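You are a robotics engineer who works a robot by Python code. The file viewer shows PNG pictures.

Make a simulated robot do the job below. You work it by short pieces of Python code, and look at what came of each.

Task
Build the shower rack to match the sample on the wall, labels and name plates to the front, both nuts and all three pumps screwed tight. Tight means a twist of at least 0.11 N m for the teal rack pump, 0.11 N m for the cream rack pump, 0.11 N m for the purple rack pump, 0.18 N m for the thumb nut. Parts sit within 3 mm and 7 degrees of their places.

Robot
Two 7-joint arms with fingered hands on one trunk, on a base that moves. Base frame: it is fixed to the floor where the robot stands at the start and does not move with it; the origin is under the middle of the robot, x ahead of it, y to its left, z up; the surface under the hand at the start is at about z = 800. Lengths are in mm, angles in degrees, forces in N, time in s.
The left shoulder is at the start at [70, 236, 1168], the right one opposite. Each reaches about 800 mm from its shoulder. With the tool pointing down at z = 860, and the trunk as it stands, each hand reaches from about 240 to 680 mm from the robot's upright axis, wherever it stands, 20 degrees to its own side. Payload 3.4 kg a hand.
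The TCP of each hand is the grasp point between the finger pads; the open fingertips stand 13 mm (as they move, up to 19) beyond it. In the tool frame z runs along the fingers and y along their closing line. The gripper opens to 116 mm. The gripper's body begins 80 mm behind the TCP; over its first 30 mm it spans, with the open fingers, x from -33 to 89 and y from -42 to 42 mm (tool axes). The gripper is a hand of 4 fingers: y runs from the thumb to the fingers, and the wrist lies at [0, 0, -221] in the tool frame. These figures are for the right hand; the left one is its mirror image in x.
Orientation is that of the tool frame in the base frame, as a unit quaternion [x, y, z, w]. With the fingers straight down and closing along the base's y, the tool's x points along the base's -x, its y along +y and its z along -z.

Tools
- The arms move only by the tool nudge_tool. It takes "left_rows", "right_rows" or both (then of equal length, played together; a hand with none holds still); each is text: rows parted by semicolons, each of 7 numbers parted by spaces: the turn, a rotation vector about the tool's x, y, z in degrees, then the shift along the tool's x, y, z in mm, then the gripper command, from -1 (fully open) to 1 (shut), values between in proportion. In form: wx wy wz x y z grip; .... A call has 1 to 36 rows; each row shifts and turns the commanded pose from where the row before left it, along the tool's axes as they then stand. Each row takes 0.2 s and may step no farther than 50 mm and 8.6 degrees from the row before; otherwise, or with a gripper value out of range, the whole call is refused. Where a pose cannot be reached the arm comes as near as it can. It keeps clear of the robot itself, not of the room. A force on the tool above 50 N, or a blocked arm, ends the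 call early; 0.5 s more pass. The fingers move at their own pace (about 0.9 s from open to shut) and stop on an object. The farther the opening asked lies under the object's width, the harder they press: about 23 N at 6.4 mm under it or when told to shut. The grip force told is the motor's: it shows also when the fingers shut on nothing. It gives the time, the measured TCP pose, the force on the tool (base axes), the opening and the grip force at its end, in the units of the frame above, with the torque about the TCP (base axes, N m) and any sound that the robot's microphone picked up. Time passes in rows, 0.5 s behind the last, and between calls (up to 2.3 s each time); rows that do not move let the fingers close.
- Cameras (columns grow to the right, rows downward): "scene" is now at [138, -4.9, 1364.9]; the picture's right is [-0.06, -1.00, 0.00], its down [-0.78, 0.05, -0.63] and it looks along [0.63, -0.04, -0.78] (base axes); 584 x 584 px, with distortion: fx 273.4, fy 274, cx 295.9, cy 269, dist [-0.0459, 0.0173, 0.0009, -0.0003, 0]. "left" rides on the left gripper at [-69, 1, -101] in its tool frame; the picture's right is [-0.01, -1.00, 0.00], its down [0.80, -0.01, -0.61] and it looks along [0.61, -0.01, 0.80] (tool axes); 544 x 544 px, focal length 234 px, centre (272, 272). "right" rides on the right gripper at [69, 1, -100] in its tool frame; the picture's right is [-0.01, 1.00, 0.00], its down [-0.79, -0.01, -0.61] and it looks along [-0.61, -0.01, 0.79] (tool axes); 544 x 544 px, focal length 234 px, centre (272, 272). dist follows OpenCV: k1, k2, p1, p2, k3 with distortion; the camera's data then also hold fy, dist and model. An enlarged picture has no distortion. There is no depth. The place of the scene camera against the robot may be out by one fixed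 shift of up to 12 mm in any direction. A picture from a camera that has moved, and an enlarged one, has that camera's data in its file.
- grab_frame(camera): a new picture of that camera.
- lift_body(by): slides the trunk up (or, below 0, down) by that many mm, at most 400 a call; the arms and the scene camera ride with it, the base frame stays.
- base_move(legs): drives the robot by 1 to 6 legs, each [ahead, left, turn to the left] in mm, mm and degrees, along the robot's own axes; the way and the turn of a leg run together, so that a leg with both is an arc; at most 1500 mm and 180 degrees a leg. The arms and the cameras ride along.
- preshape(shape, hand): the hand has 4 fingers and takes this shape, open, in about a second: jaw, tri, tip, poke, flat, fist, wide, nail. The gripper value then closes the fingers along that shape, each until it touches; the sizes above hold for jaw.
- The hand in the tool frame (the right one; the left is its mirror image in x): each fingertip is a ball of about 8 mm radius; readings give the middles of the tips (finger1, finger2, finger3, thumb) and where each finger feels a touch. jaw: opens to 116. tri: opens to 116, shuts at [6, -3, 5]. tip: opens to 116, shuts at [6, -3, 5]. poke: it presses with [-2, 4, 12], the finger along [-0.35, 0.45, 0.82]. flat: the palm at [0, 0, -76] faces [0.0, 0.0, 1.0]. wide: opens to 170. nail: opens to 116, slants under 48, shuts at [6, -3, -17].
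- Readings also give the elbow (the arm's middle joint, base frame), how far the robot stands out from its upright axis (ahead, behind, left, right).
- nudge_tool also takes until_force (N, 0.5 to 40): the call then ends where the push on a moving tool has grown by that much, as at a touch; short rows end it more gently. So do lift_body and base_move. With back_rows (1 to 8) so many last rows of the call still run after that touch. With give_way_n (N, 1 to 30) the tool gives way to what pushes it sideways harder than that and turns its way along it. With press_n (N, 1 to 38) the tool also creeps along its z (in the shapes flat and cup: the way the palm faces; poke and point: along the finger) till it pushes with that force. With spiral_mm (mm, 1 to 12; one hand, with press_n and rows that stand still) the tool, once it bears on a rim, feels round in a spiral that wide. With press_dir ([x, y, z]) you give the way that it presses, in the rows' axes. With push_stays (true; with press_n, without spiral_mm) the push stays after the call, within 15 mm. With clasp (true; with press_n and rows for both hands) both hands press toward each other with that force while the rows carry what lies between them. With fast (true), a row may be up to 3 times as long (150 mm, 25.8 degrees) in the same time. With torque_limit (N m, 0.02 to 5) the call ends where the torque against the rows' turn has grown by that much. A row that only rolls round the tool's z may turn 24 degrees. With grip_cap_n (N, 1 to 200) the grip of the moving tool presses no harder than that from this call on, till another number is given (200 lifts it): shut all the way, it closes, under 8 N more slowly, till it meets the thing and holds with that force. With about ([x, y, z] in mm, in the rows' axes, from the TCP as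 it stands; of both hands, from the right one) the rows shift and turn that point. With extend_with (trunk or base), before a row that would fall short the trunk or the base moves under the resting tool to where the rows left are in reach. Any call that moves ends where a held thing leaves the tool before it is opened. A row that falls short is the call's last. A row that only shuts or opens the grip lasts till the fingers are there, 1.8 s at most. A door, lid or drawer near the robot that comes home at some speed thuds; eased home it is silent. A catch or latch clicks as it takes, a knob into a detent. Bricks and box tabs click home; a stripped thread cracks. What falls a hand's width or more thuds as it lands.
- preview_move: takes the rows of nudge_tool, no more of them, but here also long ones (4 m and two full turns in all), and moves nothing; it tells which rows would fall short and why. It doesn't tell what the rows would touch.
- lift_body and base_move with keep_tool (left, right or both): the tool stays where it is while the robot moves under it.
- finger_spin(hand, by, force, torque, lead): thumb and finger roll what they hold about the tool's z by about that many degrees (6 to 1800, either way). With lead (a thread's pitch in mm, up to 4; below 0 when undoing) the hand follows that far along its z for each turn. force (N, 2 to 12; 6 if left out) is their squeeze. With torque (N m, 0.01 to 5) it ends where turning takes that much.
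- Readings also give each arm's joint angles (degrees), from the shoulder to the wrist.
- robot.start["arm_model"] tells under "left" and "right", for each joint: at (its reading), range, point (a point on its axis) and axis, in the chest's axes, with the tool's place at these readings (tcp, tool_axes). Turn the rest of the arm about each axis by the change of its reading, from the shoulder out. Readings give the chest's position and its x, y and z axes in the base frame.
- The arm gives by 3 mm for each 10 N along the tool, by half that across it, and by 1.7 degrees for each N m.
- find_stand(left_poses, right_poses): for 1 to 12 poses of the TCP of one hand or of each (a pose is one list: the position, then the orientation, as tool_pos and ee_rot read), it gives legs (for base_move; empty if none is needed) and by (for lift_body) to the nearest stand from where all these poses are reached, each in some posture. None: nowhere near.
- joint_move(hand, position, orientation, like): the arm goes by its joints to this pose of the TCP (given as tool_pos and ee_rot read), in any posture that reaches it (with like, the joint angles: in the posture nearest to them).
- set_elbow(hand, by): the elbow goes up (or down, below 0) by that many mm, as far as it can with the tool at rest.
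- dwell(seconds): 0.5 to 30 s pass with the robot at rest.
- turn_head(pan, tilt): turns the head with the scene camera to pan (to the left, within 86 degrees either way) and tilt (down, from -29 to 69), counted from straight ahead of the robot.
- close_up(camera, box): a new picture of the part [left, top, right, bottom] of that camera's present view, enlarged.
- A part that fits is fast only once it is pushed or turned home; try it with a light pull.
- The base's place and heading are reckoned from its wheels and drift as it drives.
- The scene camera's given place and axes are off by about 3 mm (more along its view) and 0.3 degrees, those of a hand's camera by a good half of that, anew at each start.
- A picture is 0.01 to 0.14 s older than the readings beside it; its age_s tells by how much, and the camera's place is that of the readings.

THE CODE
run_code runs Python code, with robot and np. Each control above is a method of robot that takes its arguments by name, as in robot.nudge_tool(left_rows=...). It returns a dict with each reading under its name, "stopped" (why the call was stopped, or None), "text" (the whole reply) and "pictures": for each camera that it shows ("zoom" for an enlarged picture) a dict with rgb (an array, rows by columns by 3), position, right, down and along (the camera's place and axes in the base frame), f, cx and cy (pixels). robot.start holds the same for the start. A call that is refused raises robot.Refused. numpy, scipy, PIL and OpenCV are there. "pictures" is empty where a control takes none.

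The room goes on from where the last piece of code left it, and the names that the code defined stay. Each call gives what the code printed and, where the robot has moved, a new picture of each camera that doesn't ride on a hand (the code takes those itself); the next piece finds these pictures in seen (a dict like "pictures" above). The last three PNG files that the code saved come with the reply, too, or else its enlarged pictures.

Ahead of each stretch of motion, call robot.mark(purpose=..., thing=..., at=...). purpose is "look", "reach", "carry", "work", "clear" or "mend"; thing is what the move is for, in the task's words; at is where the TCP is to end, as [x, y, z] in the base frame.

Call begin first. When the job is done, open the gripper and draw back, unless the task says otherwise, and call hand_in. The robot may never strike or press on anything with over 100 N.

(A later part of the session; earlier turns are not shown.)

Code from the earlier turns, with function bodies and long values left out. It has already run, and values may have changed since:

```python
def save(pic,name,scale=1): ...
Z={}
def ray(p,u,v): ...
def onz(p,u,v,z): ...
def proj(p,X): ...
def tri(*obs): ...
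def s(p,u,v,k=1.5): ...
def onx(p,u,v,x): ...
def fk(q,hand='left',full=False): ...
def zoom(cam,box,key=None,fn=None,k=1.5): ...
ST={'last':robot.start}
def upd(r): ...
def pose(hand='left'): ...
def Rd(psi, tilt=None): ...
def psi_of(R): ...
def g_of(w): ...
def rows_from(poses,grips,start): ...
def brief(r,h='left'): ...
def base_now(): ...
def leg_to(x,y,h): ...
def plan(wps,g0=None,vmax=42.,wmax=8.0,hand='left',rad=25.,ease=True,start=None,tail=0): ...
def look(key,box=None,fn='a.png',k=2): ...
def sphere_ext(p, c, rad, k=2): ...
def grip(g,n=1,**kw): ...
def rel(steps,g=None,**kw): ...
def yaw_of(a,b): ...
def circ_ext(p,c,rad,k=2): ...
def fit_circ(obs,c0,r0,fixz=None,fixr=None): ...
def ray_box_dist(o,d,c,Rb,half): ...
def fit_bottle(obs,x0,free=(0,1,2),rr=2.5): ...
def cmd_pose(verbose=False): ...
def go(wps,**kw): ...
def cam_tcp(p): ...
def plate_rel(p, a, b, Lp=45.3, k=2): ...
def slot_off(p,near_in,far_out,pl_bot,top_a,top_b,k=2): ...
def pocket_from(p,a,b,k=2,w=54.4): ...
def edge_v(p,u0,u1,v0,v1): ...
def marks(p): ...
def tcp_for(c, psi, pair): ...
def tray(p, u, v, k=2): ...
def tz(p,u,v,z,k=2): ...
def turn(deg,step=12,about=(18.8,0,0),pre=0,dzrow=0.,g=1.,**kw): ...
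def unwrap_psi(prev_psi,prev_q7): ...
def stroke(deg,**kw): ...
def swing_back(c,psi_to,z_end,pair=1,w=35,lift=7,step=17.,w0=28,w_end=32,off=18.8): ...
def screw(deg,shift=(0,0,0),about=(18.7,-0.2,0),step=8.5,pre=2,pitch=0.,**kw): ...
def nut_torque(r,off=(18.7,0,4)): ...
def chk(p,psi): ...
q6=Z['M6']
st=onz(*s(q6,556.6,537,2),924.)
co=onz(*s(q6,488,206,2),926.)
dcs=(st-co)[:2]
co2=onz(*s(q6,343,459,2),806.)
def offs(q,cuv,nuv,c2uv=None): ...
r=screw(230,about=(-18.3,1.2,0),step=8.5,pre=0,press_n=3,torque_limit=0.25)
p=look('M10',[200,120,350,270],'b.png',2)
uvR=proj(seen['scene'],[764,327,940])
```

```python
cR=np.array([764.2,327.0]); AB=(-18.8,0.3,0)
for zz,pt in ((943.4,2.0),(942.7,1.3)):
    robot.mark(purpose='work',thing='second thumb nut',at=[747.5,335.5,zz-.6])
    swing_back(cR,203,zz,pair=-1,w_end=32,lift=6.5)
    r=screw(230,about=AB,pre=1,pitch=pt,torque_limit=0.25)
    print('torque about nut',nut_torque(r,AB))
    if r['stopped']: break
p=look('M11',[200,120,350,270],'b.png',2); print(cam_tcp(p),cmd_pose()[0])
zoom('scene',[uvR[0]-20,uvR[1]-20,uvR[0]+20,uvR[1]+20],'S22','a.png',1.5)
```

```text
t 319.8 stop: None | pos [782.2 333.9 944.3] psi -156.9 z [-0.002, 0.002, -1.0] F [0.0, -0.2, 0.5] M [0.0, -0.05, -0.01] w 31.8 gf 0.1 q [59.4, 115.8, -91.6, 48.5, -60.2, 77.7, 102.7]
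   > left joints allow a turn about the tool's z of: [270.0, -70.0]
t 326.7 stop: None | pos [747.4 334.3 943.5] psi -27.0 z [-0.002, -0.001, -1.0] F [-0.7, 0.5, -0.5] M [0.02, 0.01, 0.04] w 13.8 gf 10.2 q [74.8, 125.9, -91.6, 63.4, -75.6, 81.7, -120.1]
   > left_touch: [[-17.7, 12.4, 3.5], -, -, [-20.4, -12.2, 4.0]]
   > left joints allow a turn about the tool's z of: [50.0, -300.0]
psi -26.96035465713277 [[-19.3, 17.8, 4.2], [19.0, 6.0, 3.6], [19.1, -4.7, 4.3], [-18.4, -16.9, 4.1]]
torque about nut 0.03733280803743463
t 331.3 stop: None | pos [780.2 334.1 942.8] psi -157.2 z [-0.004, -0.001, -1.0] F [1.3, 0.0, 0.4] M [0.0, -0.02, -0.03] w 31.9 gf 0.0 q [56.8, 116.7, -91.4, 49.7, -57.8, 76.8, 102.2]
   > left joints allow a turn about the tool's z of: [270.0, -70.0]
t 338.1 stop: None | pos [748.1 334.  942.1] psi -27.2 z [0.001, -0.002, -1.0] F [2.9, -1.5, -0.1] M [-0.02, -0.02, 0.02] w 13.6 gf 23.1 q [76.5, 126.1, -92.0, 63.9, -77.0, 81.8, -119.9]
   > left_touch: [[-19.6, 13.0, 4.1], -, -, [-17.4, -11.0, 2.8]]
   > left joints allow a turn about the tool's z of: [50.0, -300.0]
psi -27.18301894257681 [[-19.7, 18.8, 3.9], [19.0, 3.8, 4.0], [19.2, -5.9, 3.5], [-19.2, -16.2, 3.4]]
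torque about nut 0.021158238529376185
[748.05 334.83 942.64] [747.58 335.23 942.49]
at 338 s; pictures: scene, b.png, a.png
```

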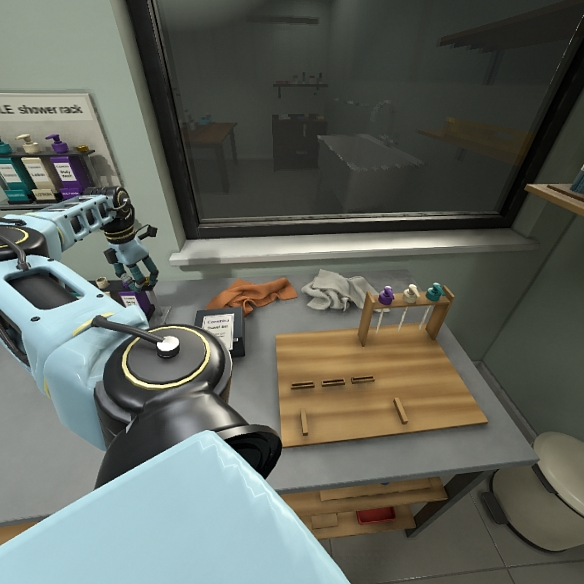

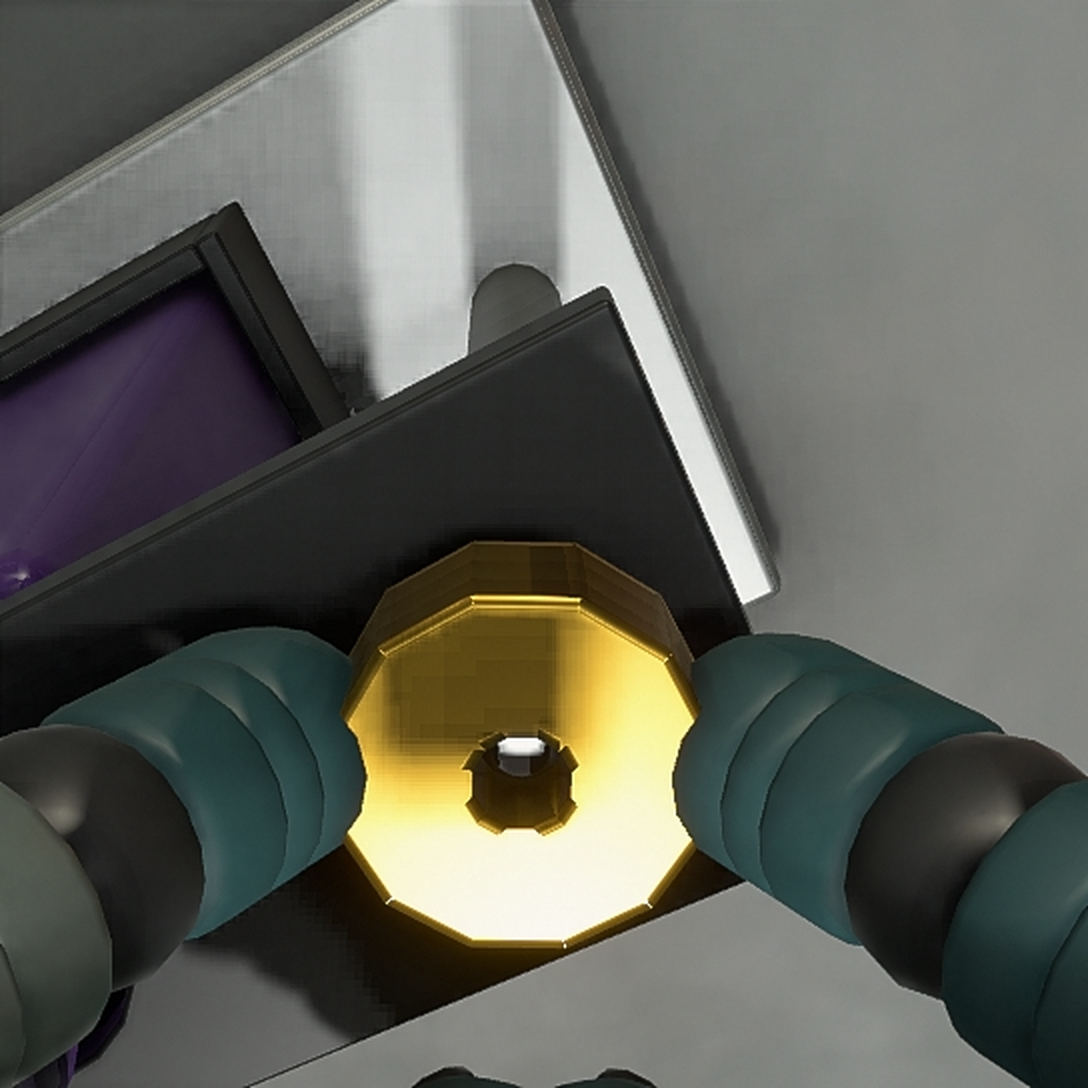

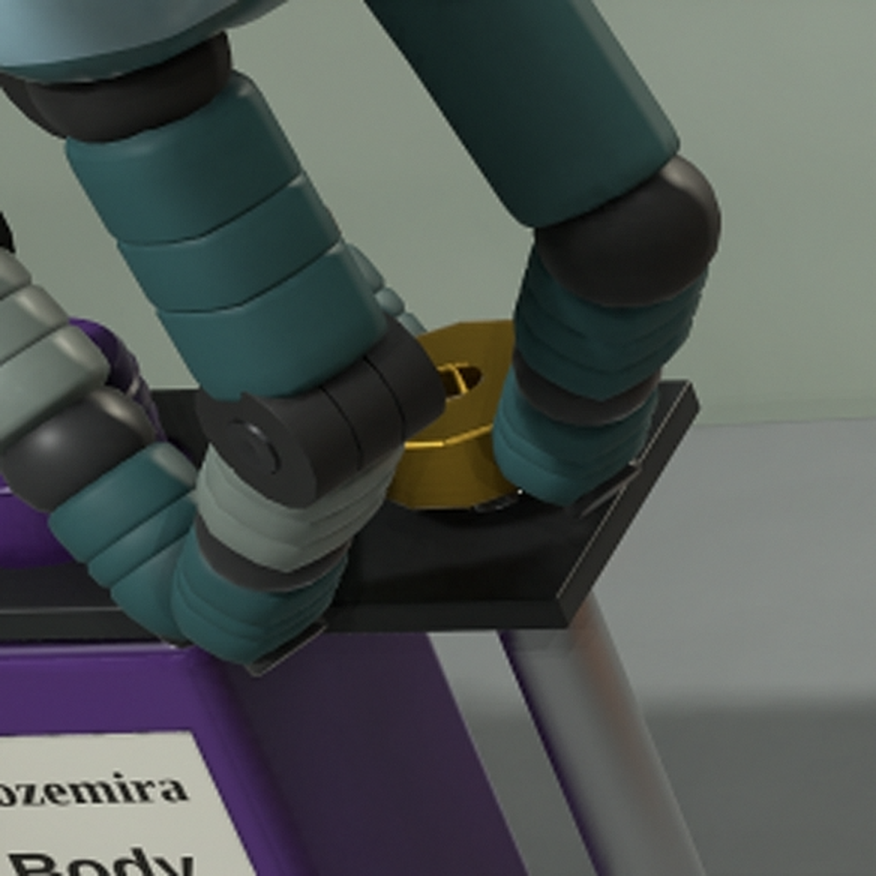

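```python
cR=np.array([764.5,326.9])
for zz,pt in ((942.3,0.8),(942.0,0.5),(942.0,0.5),(942.0,0.5)):
    robot.mark(purpose='work',thing='second thumb nut',at=[747.5,335.5,zz-.4])
    swing_back(cR,203,zz,pair=-1,w_end=32,lift=6.5)
    r=screw(230,about=AB,pre=2,pitch=pt,step=8.,torque_limit=0.25)
    tq=nut_torque(r,AB); print('torque about nut',tq)
    if r['stopped'] or tq>0.08: break
p=look('M12',[200,120,350,270],'b.png',2); print(cam_tcp(p),cmd_pose()[0])
zoom('scene',[uvR[0]-20,uvR[1]-20,uvR[0]+20,uvR[1]+20],'S23','a.png',1.5)
```

```text
t 342.8 stop: None | pos [781.6 334.2 941.6] psi -157.2 z [-0.002, -0.002, -1.0] F [-0.1, -0.9, -0.3] M [0.01, 0.0, 0.02] w 32.4 gf 0.0 q [58.3, 116.0, -91.8, 48.8, -59.0, 77.1, 102.2]
   > left joints allow a turn about the tool's z of: [270.0, -70.0]
t 350.0 stop: None | pos [750.2 334.  939.9] psi -27.1 z [-0.0, -0.002, -1.0] F [-1.8, -0.9, -0.3] M [0.02, 0.08, -0.04] w 13.9 gf 22.9 q [76.3, 125.8, -92.3, 63.6, -76.7, 81.5, -119.9]
   > left_touch: [[-18.9, 12.0, 4.3], -, -, [-17.5, -12.0, 4.8]]
   > left joints allow a turn about the tool's z of: [50.0, -300.0]
psi -27.07168665067573 [[-19.3, 17.5, 3.3], [18.5, 4.0, 4.4], [19.3, -4.5, 4.0], [-17.4, -16.7, 3.6]]
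torque about nut -0.009891001309601105
t 354.6 stop: None | pos [781.5 333.2 941.8] psi -156.9 z [0.0, 0.0, -1.0] F [-0.3, -1.8, 0.5] M [0.05, -0.03, 0.02] w 33.8 gf 0.1 q [58.1, 116.3, -91.1, 49.3, -59.4, 77.3, 102.9]
   > left joints allow a turn about the tool's z of: [270.0, -70.0]
t 362.0 stop: None | pos [748.8 334.7 942.7] psi -26.8 z [-0.003, 0.003, -1.0] F [-0.5, 2.5, 1.6] M [-0.02, -0.04, 0.05] w 14.9 gf 23.7 q [75.3, 125.7, -91.8, 63.4, -76.2, 81.8, -119.8]
   > left_touch: [[-18.4, 11.7, 4.5], -, -, [-19.5, -12.1, 2.9]]
   > left joints allow a turn about the tool's z of: [50.0, -300.0]
psi -26.8220168017408 [[-18.8, 16.9, 4.2], [19.2, 4.7, 4.9], [18.4, -6.1, 4.2], [-18.6, -16.9, 3.1]]
torque about nut 0.011826163001045407
t 366.6 stop: None | pos [782.3 334.1 942.5] psi -157.3 z [-0.002, -0.0, -1.0] F [-0.1, 0.0, -0.5] M [0.0, 0.0, 0.0] w 32.1 gf 0.1 q [60.1, 115.8, -92.1, 48.8, -60.4, 77.4, 102.7]
   > left joints allow a turn about the tool's z of: [270.0, -70.0]
t 373.6 stop: None | pos [749.2 336.1 941.5] psi -26.8 z [-0.005, 0.003, -1.0] F [2.2, 1.2, 0.3] M [0.03, -0.01, 0.02] w 14.6 gf 22.9 q [77.5, 125.7, -92.2, 63.3, -77.9, 82.4, -119.8]
   > left_touch: [[-19.1, 12.2, 4.6], -, -, [-17.8, -13.0, 2.7]]
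   > left joints allow a turn about the tool's z of: [50.0, -300.0]
psi -26.82204378929393 [[-18.9, 15.9, 3.6], [18.8, 4.4, 4.5], [19.3, -4.8, 4.1], [-18.3, -16.5, 2.2]]
torque about nut -0.018367998396902552
t 378.2 stop: None | pos [782.4 334.7 941. ] psi -157.0 z [-0.006, 0.001, -1.0] F [-0.4, -0.4, -0.1] M [-0.04, 0.0, -0.01] w 32.8 gf 0.0 q [59.2, 115.9, -91.6, 48.8, -60.1, 77.6, 102.7]
   > left joints allow a turn about the tool's z of: [270.0, -70.0]
t 385.5 stop: None | pos [749.7 334.  941.8] psi -26.9 z [0.0, 0.0, -1.0] F [1.1, -1.5, 0.6] M [0.02, 0.01, 0.06] w 14.5 gf 23.1 q [75.2, 126.2, -92.0, 64.2, -75.9, 81.2, -119.7]
   > left_touch: [[-17.3, 12.7, 4.0], -, -, [-16.8, -12.2, 4.3]]
   > left joints allow a turn about the tool's z of: [50.0, -300.0]
psi -26.933553793232136 [[-18.7, 16.4, 3.7], [18.7, 5.0, 3.2], [19.1, -4.7, 2.7], [-18.8, -15.9, 3.6]]
torque about nut 0.07627210206010282
[746.57 334.31 940.2 ] [748.17 335.   941.78]
at 386 s; pictures: scene, b.png, a.png
```

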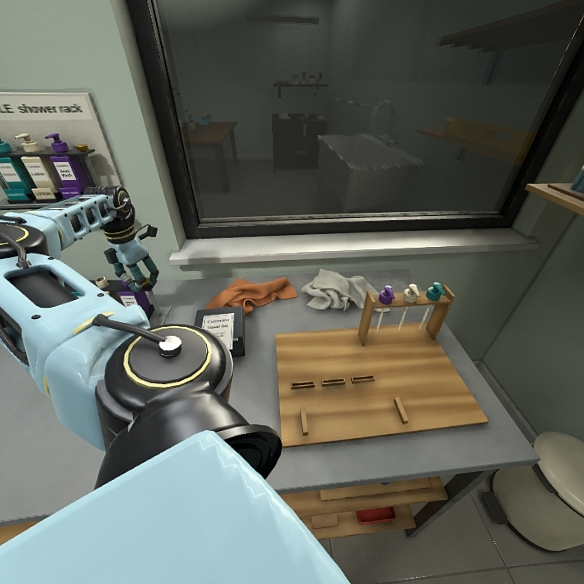

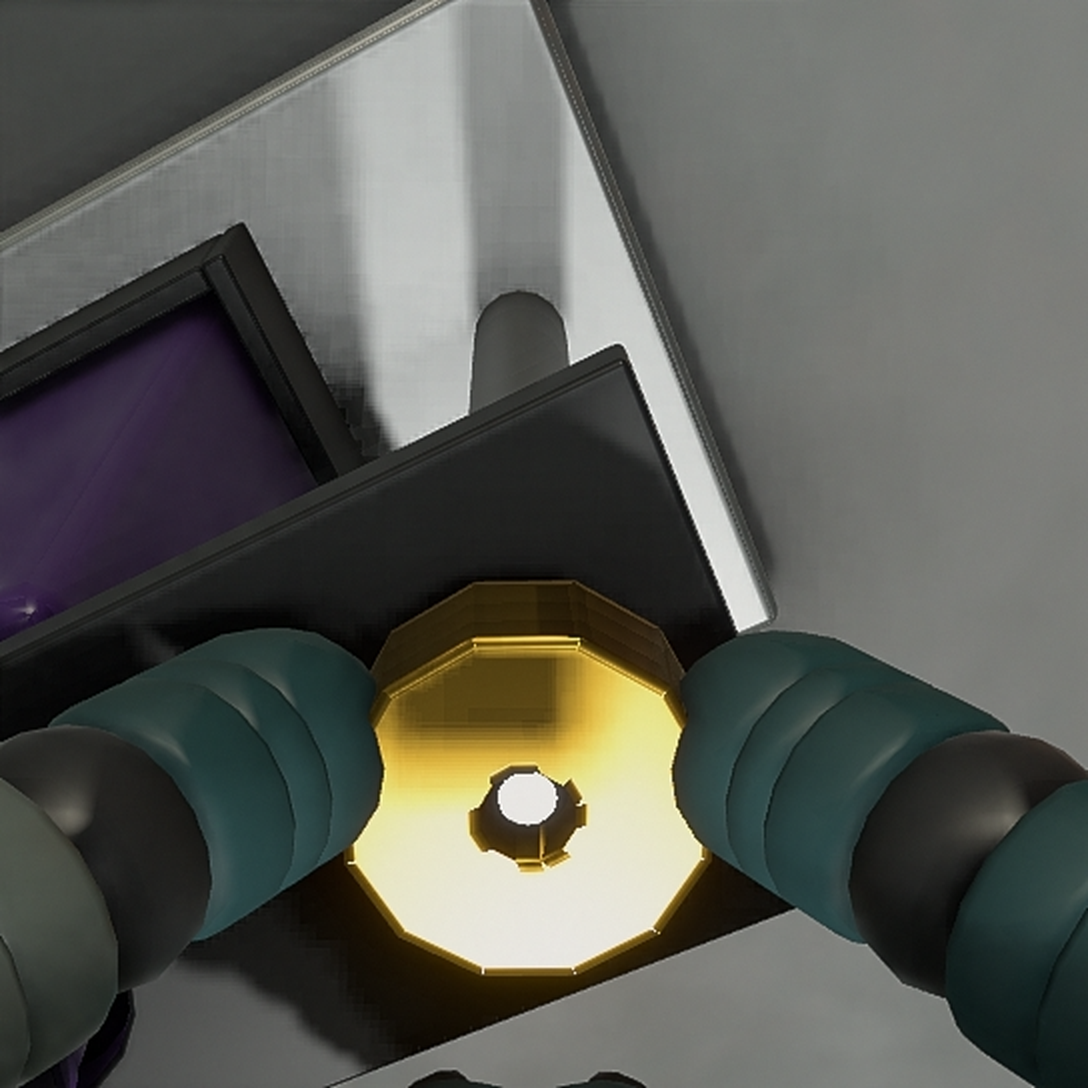

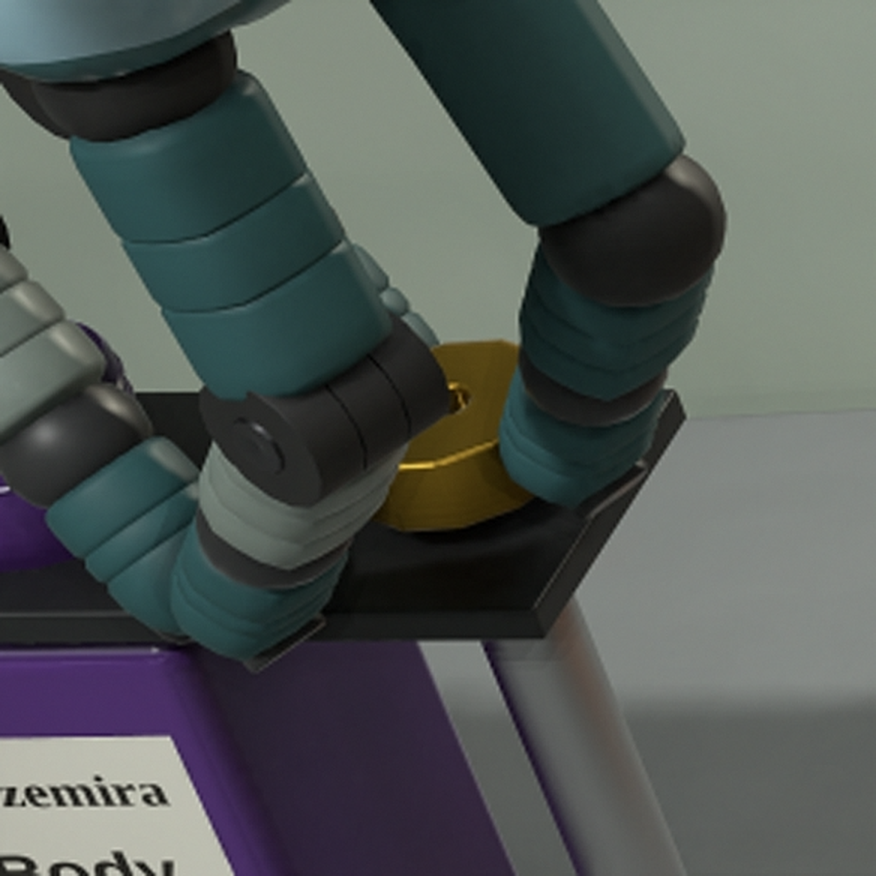

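```python
q=Z['M12']; T=cam_tcp(q); R=pose()[1]
V=[(473,637),(580,637),(660,692),None,(712,860),(660,936),(577,977),(482,977),(399,936),(345,860),None,(388,690)]
for z in (1,2,3):
    X=onz(*s(q,528,817,2),T[2]-z); a=onz(*s(q,527,637,2),T[2]-z); b=onz(*s(q,529,977,2),T[2]-z)
    print(z,X,R.inv().apply(X-T),np.linalg.norm(a-b))
q=Z['M11']; T=cam_tcp(q)
for z in (-1,0,1):
    X=onz(*s(q,520,783,2),T[2]-z); a=onz(*s(q,526,595,2),T[2]-z); b=onz(*s(q,520,948,2),T[2]-z)
    print('M11',z,X,R.inv().apply(X-T),np.linalg.norm(a-b))
q=Z['M3']; T=cam_tcp(q)
a=onz(*s(q,512,436,2),823.); b=onz(*s(q,511,782,2),823.); print(np.linalg.norm(a-b), T)
```

```text
1 [760.34 327.36 939.2 ] [-15.43   0.04   1.  ] 25.214832894775544
2 [759.87 327.59 938.2 ] [-14.9    0.03   2.  ] 25.46349988584838
3 [759.39 327.82 937.2 ] [-14.37   0.03   3.  ] 25.712166876921106
M11 -1 [765.2  326.67 943.64] [-18.99   0.49  -1.  ] 24.92204320086465
M11 0 [764.76 326.89 942.64] [-18.5    0.49   0.  ] 25.17235349744762
M11 1 [764.31 327.11 941.64] [-18.     0.48   1.  ] 25.422663794030726
24.656070619150896 [ 483.23 -439.84  824.28]
at 386 s; pictures: none, as the robot has not moved
```

```python
cR=np.array([761.7,327.9])
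robot.mark(purpose='work',thing='second thumb nut',at=[*tcp_for(cR,100,-1),941.5])
swing_back(cR,203,941.7,pair=-1,w_end=32,lift=6.5)
q=look('M13',[200,120,350,270],'b.png',2); print(cam_tcp(q),cmd_pose()[0])
```

```text
t 390.5 stop: None | pos [781.3 335.7 942.7] psi -156.8 z [-0.002, -0.0, -1.0] F [-0.7, 0.4, 0.6] M [0.0, 0.02, 0.02] w 32.3 gf 0.0 q [57.2, 116.2, -91.8, 48.9, -57.8, 76.9, 102.1]
   > left joints allow a turn about the tool's z of: [270.0, -70.0]
[781.09 335.91 942.57] [779.12 335.38 941.88]
at 390 s; pictures: scene, b.png
```

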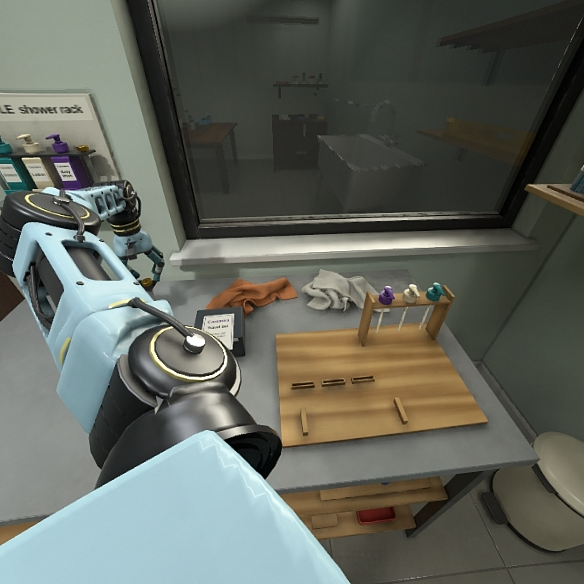

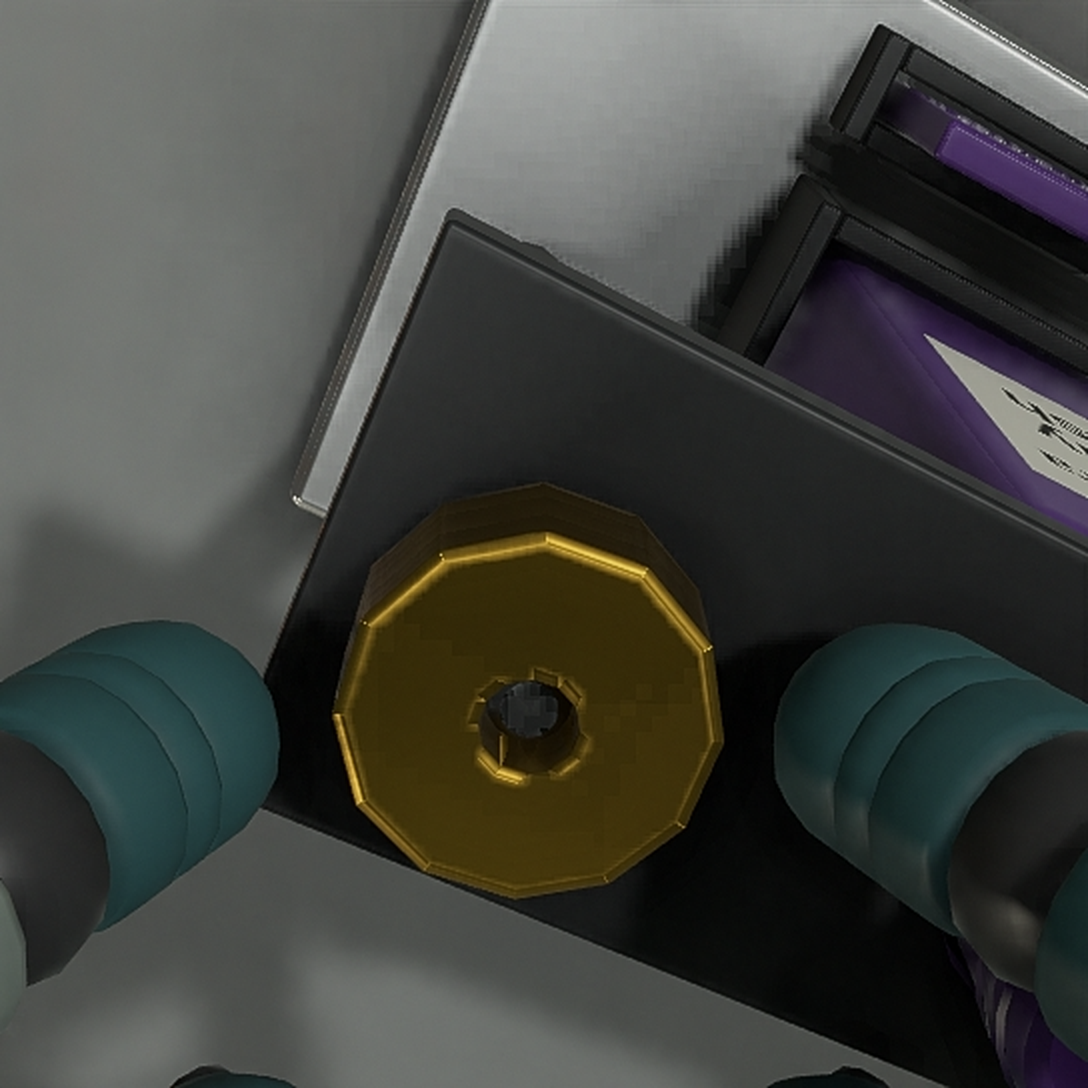

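```python
r=upd(robot.nudge_tool(left_rows='0 0 0 -0.8 0 0.2 %.3f; 0 0 0 0 0 0.2 %.3f'%(g_of(29),g_of(28)),until_force=4)); ST['g']=g_of(28); brief(r)
q=look('M14',[200,120,350,270],'b.png',2); print(cam_tcp(q),cmd_pose()[0])
```

```text
t 391.7 stop: None | pos [778.8 335.2 940.9] psi -156.8 z [-0.002, -0.0, -1.0] F [-0.1, 0.5, 1.0] M [0.01, -0.02, 0.0] w 27.5 gf 0.1 q [57.1, 116.8, -91.9, 50.0, -57.8, 76.4, 102.5]
   > left joints allow a turn about the tool's z of: [270.0, -70.0]
[779.99 336.31 942.47] [779.12 335.23 941.24]
at 392 s; pictures: scene, b.png
```

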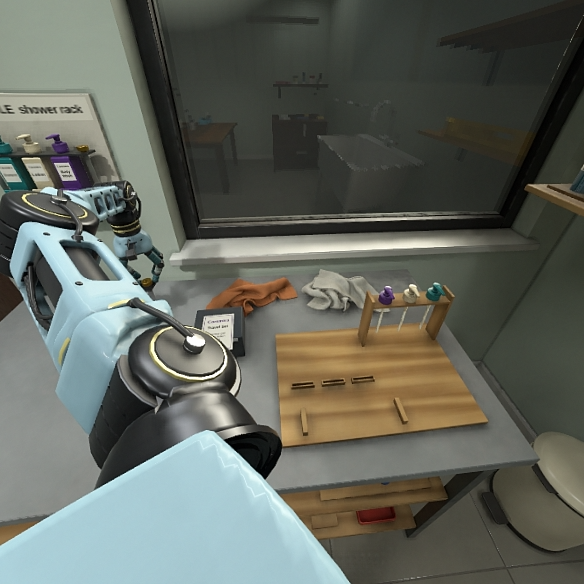

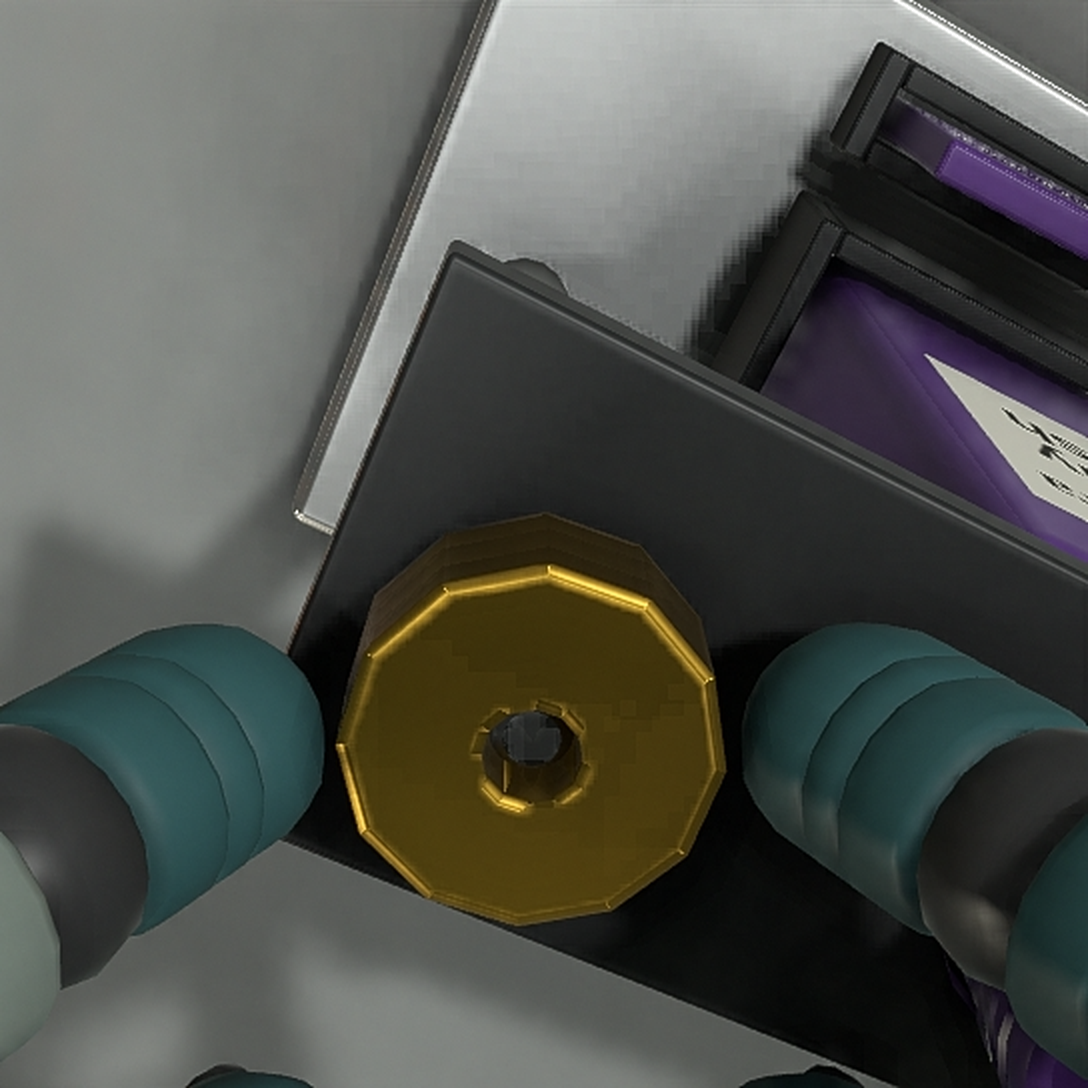

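```python
AB=(-19.3,-0.3,0)
r=screw(190,about=AB,pre=3,pitch=.5,step=6.,torque_limit=0.25)
tq=nut_torque(r,AB); print('torque about nut',tq)
q=look('M15',[200,120,350,270],'b.png',2); print(cam_tcp(q),cmd_pose()[0])
```

```text
t 397.0 stop: stopped in row 19 (left hand): the torque grew by the amount asked; the commanded pose is now the measured one | pos [768.7 310.7 941. ] psi 112.7 z [-0.005, 0.003, -1.0] F [0.4, 1.6, 0.3] M [0.01, -0.01, 0.24] w 14.4 gf 23.3 q [64.8, 121.0, -90.4, 61.2, -67.9, 77.5, 20.8]
   > left_touch: [[-18.6, 12.3, 4.2], -, -, [-18.6, -12.4, 1.9]]
   > left joints allow a turn about the tool's z of: [190.0, -160.0]
   > stopped in row 19 (left hand): the torque grew by the amount asked; the commanded pose is now the measured one
psi 112.74646658273242 [[-18.3, 16.2, 4.0], [18.2, 6.6, 4.7], [19.1, -2.7, 3.7], [-20.6, -17.3, 2.8]]
torque about nut 0.2586629538755453
[769.47 310.64 939.65] [767.83 310.12 940.99]
at 397 s; pictures: scene, b.png
```

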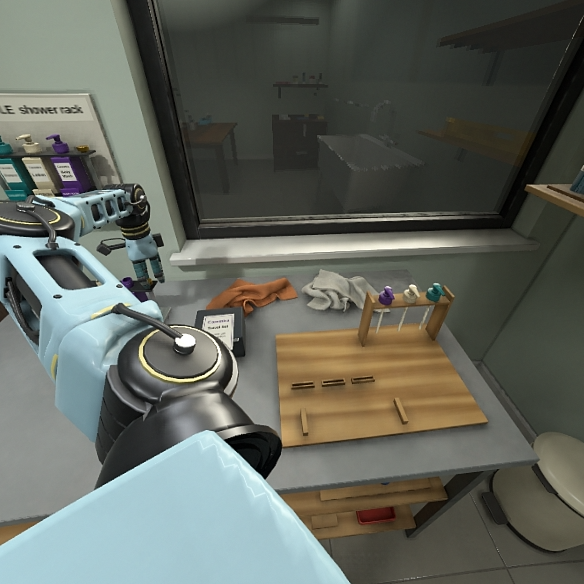

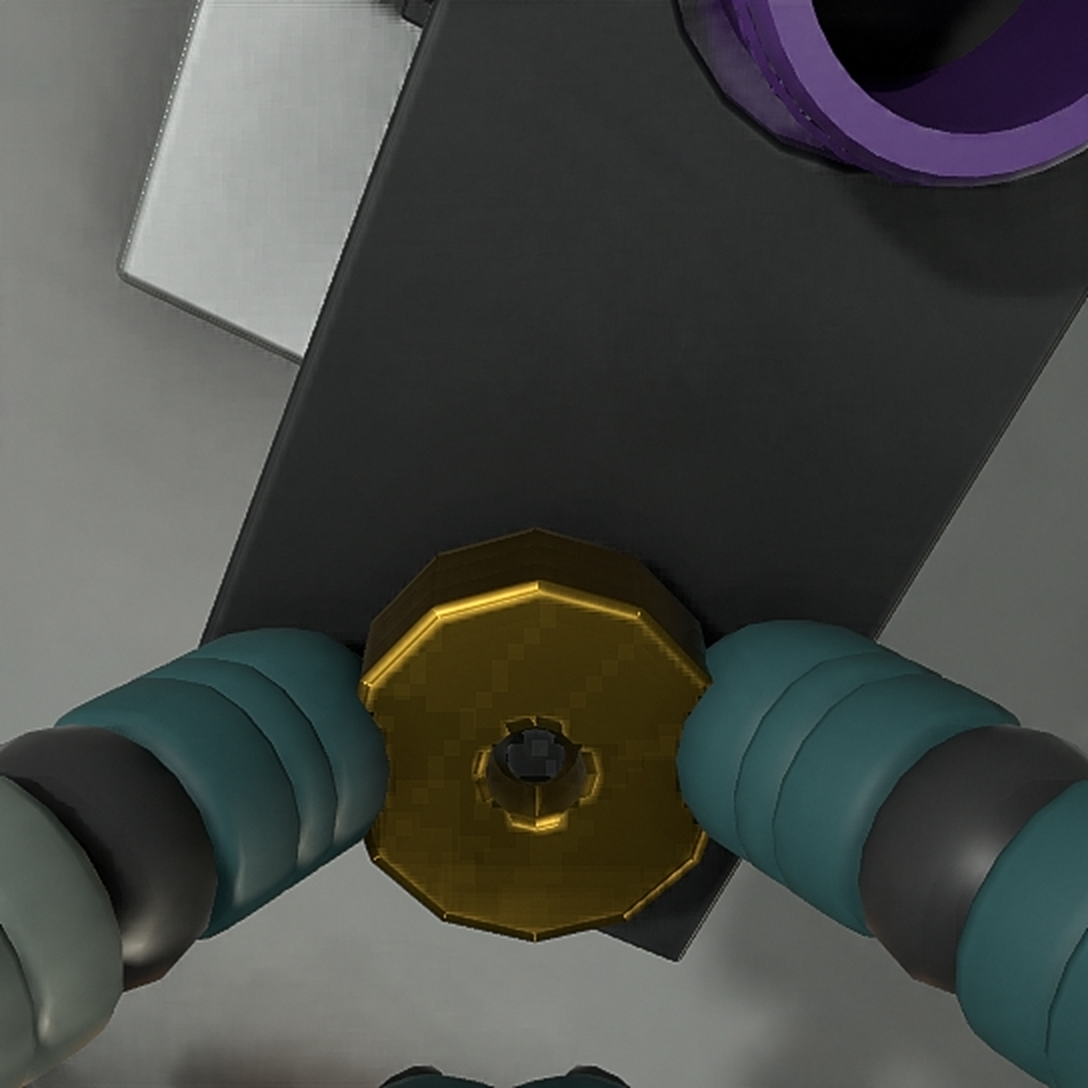

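```python
zoom('scene',[372,275,422,325],'pE1','a.png',2)
save(Z['pumps0'],'b.png',2)
save(Z['sample'],'c.png',2)
print(Z['pumps0']['position'],Z['pumps0']['f'],Z['sample']['position'])
```

```text
[ 138.    -4.9 1364.9] 1542.1 [ 190.8  118.9 1388.6]
at 397 s; pictures: a.png, b.png, c.png
```

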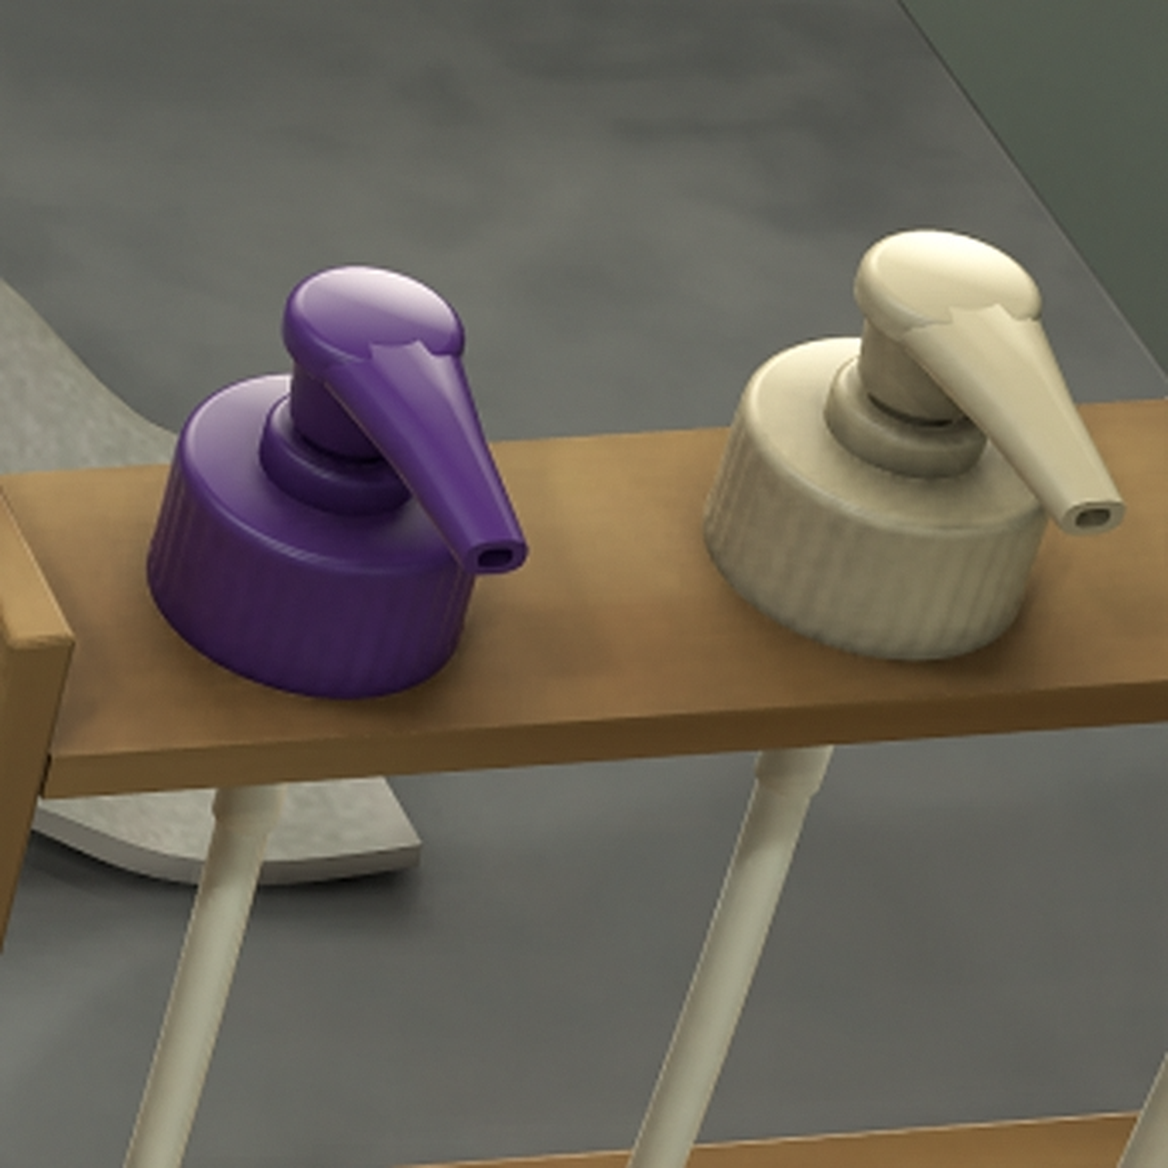

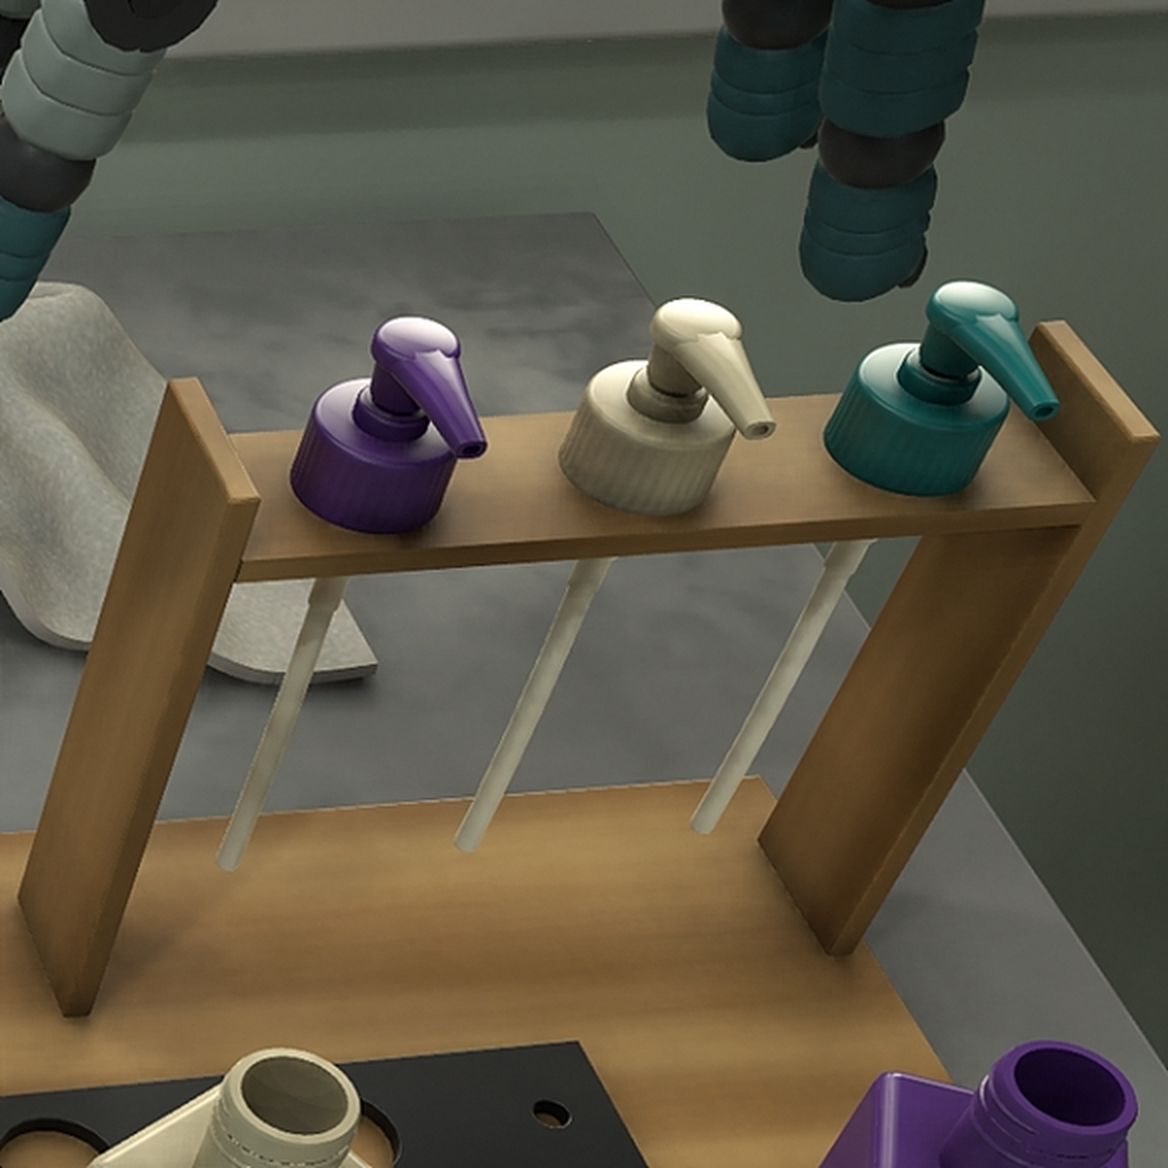

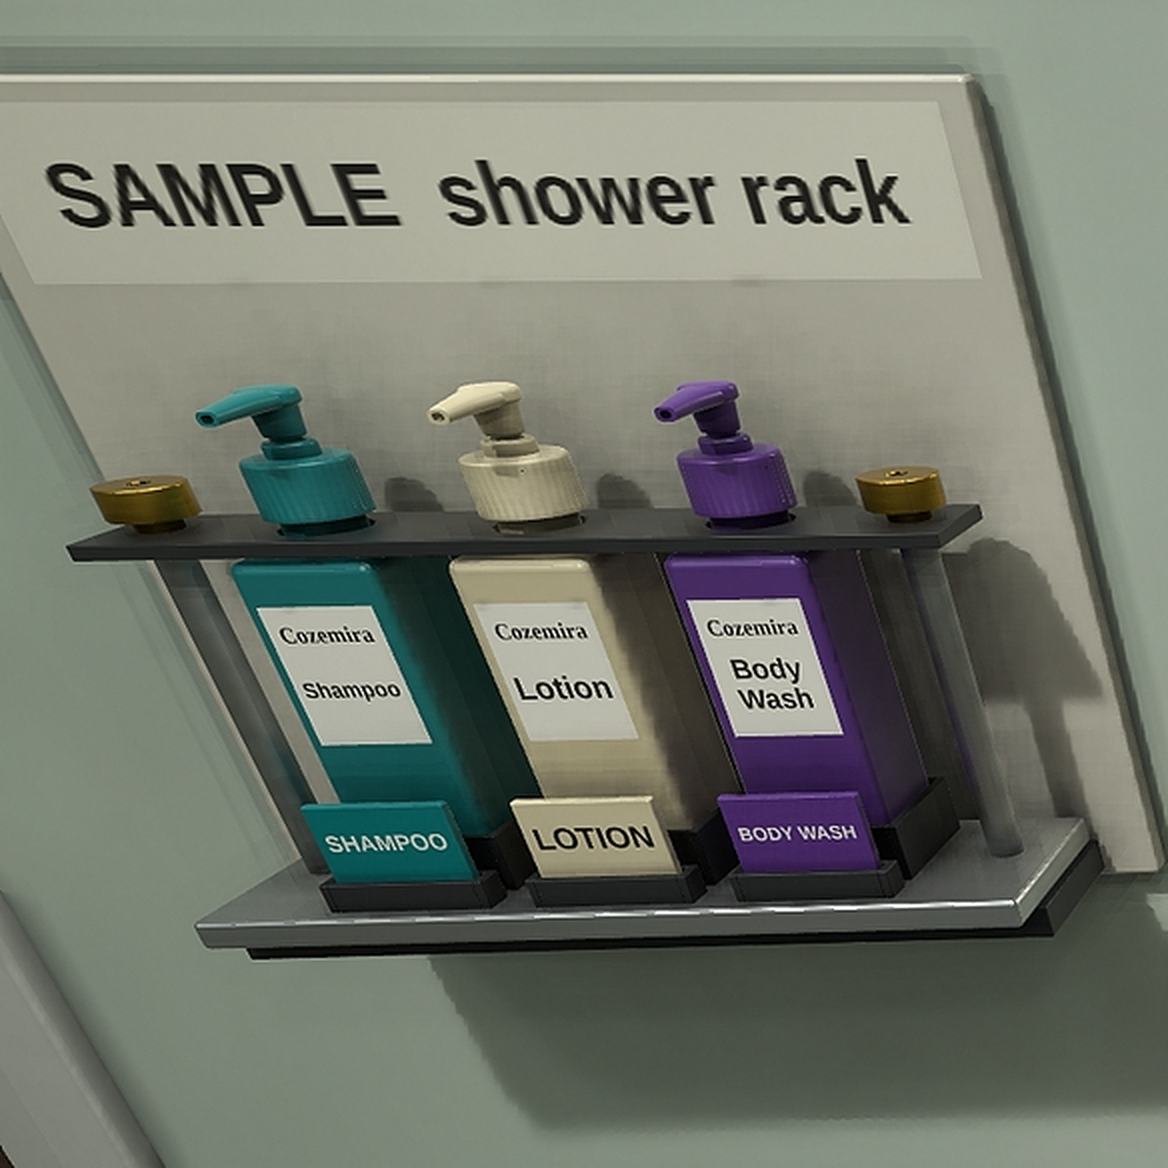

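```python
q=Z['pumpsE']
def above(q,uv,xy,k=2):
    o,d=ray(*s(q,*uv,k)); t=np.dot(np.array(xy[:2])-o[:2],d[:2])/np.dot(d[:2],d[:2]); X=o+d*t; return X, np.round(np.linalg.norm(X[:2]-xy[:2]),2)
for name,foot,tops in (('L outer',(27,937),[(142,435)]),('L inner',(56,936),[(172,432),(165,491)]),('R inner front',(840,870),[(1069,372),(1045,428),(1033,451)]),('R outer',(870,869),[(1100,370)]),('R inner back',(758,738),[(962,243)])):
    F=onz(*s(q,*foot,2),809.); print(name,F,[above(q,t_,F) for t_ in tops])
```

```text
L outer [ 634.91 -236.93  809.  ] [(array([ 634.75, -237.3 ,  964.99]), np.float64(0.4))]
L inner [ 634.91 -243.61  809.  ] [(array([ 635.03, -243.34,  965.3 ]), np.float64(0.29)), (array([ 634.51, -244.5 ,  949.58]), np.float64(0.97))]
R inner front [ 645.71 -430.88  809.  ] [(array([ 645.58, -431.03,  964.54]), np.float64(0.2)), (array([ 645.41, -431.24,  949.22]), np.float64(0.47)), (array([ 645.56, -431.05,  942.59]), np.float64(0.23))]
R outer [ 645.7 -438.   809. ] [(array([ 645.96, -437.7 ,  964.49]), np.float64(0.4))]
R inner back [ 685.92 -428.98  809.  ] [(array([ 686.19, -428.63,  965.06]), np.float64(0.45))]
at 397 s; pictures: none, as the robot has not moved
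```

```python
q=Z['pE1']
def circ_pts(q,pts,z,k=2):
    X=np.array([onz(*s(q,u,v,k),z)[:2] for u,v in pts])
    A=np.c_[2*X,np.ones(len(X))]; so=np.linalg.lstsq(A,(X**2).sum(1),rcond=None)[0]; c=so[:2]; r_=np.sqrt(so[2]+c@c)
    return c,r_,np.round(np.linalg.norm(X-c,axis=1)-r_,2)
print('purple',circ_pts(q,[(147,565),(160,610),(210,655),(280,686),(350,697),(410,685),(450,655)],949.8))
print('cream',circ_pts(q,[(703,520),(715,562),(770,615),(840,648),(915,660),(975,650),(1018,618)],949.8))
cc=circ_pts(q,[(703,520),(715,562),(770,615),(840,648),(915,660),(975,650),(1018,618)],949.8)[0]
cp=circ_pts(q,[(147,565),(160,610),(210,655),(280,686),(350,697),(410,685),(450,655)],949.8)[0]
print('head top',above(q,(948,272),cc),above(q,(374,306),cp))
for z in (965,967,969): print('collar top',z,circ_pts(q,[(858,338),(810,340),(770,360),(748,400),(770,465),(850,518),(930,533),(1000,520)],z))
for z in (978,982,986): print('nozzle tip',z,onz(*s(q,1092,516,2),z),onz(*s(q,1092,516,2),z)[:2]-cc,onz(*s(q,496,555,2),z)[:2]-cp)
q=Z['pumpsE']
print('tube ends',above(q,(190,772),cp),above(q,(442,753),cc))
print('body end',above(q,(258,527),cp),above(q,(525,512),cc))
ct=circ_pts(q,[(758,350),(765,374),(795,400),(830,415),(870,421),(900,415),(920,398)],949.8); print('teal',ct, above(q,(690,733),ct[0]))
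print('purple',circ_pts(q,[(211,395),(219,419),(245,441),(280,456),(315,461),(345,454),(364,438)],949.8))
```

```text
purple (array([ 657.73, -277.12]), np.float64(15.7849365357258), array([-0.03,  0.16, -0.14, -0.14,  0.17,  0.04, -0.07]))
cream (array([ 660.61, -336.89]), np.float64(15.909103168976069), array([ 0.03,  0.02, -0.11,  0.03,  0.08, -0.03, -0.02]))
head top (array([ 661.03, -336.21,  987.5 ]), np.float64(0.8)) (array([ 657.9 , -276.78,  987.83]), np.float64(0.38))
collar top 965 (array([ 662.03, -336.83]), np.float64(14.976294624901882), array([ 0.26,  0.35, -0.26, -0.64,  0.1 ,  0.55,  0.11, -0.51]))
collar top 967 (array([ 659.82, -335.46]), np.float64(14.905900760635006), array([ 0.26,  0.34, -0.26, -0.63,  0.1 ,  0.55,  0.11, -0.51]))
collar top 969 (array([ 657.6 , -334.09]), np.float64(14.835506896351573), array([ 0.26,  0.34, -0.26, -0.63,  0.1 ,  0.55,  0.11, -0.5 ]))
nozzle tip 978 [ 634.89 -342.63  978.  ] [-25.72  -5.74] [-25.89  -5.32]
nozzle tip 982 [ 630.58 -339.75  982.  ] [-30.03  -2.86] [-30.17  -3.02]
nozzle tip 986 [ 626.27 -336.87  986.  ] [-34.34   0.02] [-34.45  -0.72]
tube ends (array([ 658.12, -276.32,  836.34]), np.float64(0.89)) (array([ 661.15, -336.02,  836.42]), np.float64(1.03))
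body end (array([ 657.76, -277.06,  915.02]), np.float64(0.06)) (array([ 660.81, -336.57,  913.98]), np.float64(0.38))
teal (array([ 664.29, -396.24]), np.float64(15.93412202219585), array([-0.15,  0.14,  0.08, -0.01, -0.04, -0.19,  0.17])) (array([ 664.66, -395.73,  836.39]), np.float64(0.63))
purple (array([ 657.7 , -277.14]), np.float64(15.902120907317848), array([ 0.02,  0.13, -0.21, -0.11,  0.23,  0.04, -0.11]))
at 397 s; pictures: none, as the robot has not moved
```

```python
robot.mark(purpose='clear',thing='second thumb nut',at=[768,310,1008])
grip(g_of(32))
brief(upd(robot.lift_body(by=67)))
robot.mark(purpose='reach',thing='teal rack pump',at=[776,250,1008])
lg=leg_to(75,-56,-60); print(lg)
brief(upd(robot.base_move(legs=[lg]))); print(base_now(), ST['last']['chest position'])
zoom('scene',[340,275,460,395],'pF','a.png',2)
```

```text
t 398.3 stop: None | pos [767.8 310.5 940.3] psi 112.4 z [-0.006, 0.002, -1.0] F [0.4, -0.4, -0.2] M [0.02, -0.02, 0.04] w 31.3 gf 0.0 q [64.9, 121.2, -90.4, 61.4, -67.9, 77.5, 20.6]
   > left_mean force: [0.23, 0.58, 0.16]
   > right_mean force: [0.08, 0.11, 0.14]
   > left joints allow a turn about the tool's z of: [190.0, -160.0]
t 399.8 stop: None | pos [ 768.7  310.1 1007.6] psi 112.4 z [-0.006, 0.002, -1.0] F [-0.1, 0.1, -0.5] M [-0.01, -0.03, -0.02] w 31.3 gf 0.1 q [64.9, 121.2, -90.1, 61.3, -68.1, 77.9, 20.6]
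[56.4, -22.5, 0.1]
t 401.8 stop: None | pos [ 776.9  252.6 1008. ] psi 112.4 z [-0.006, 0.002, -1.0] F [0.2, 0.9, 0.4] M [0.03, 0.0, 0.02] w 31.3 gf 0.1 q [64.8, 121.2, -90.0, 61.4, -68.1, 77.9, 20.7]
[ 70.5 -55.4 -60.6] [77.2, -57.8, 1234.6]
at 402 s; pictures: scene, a.png
```

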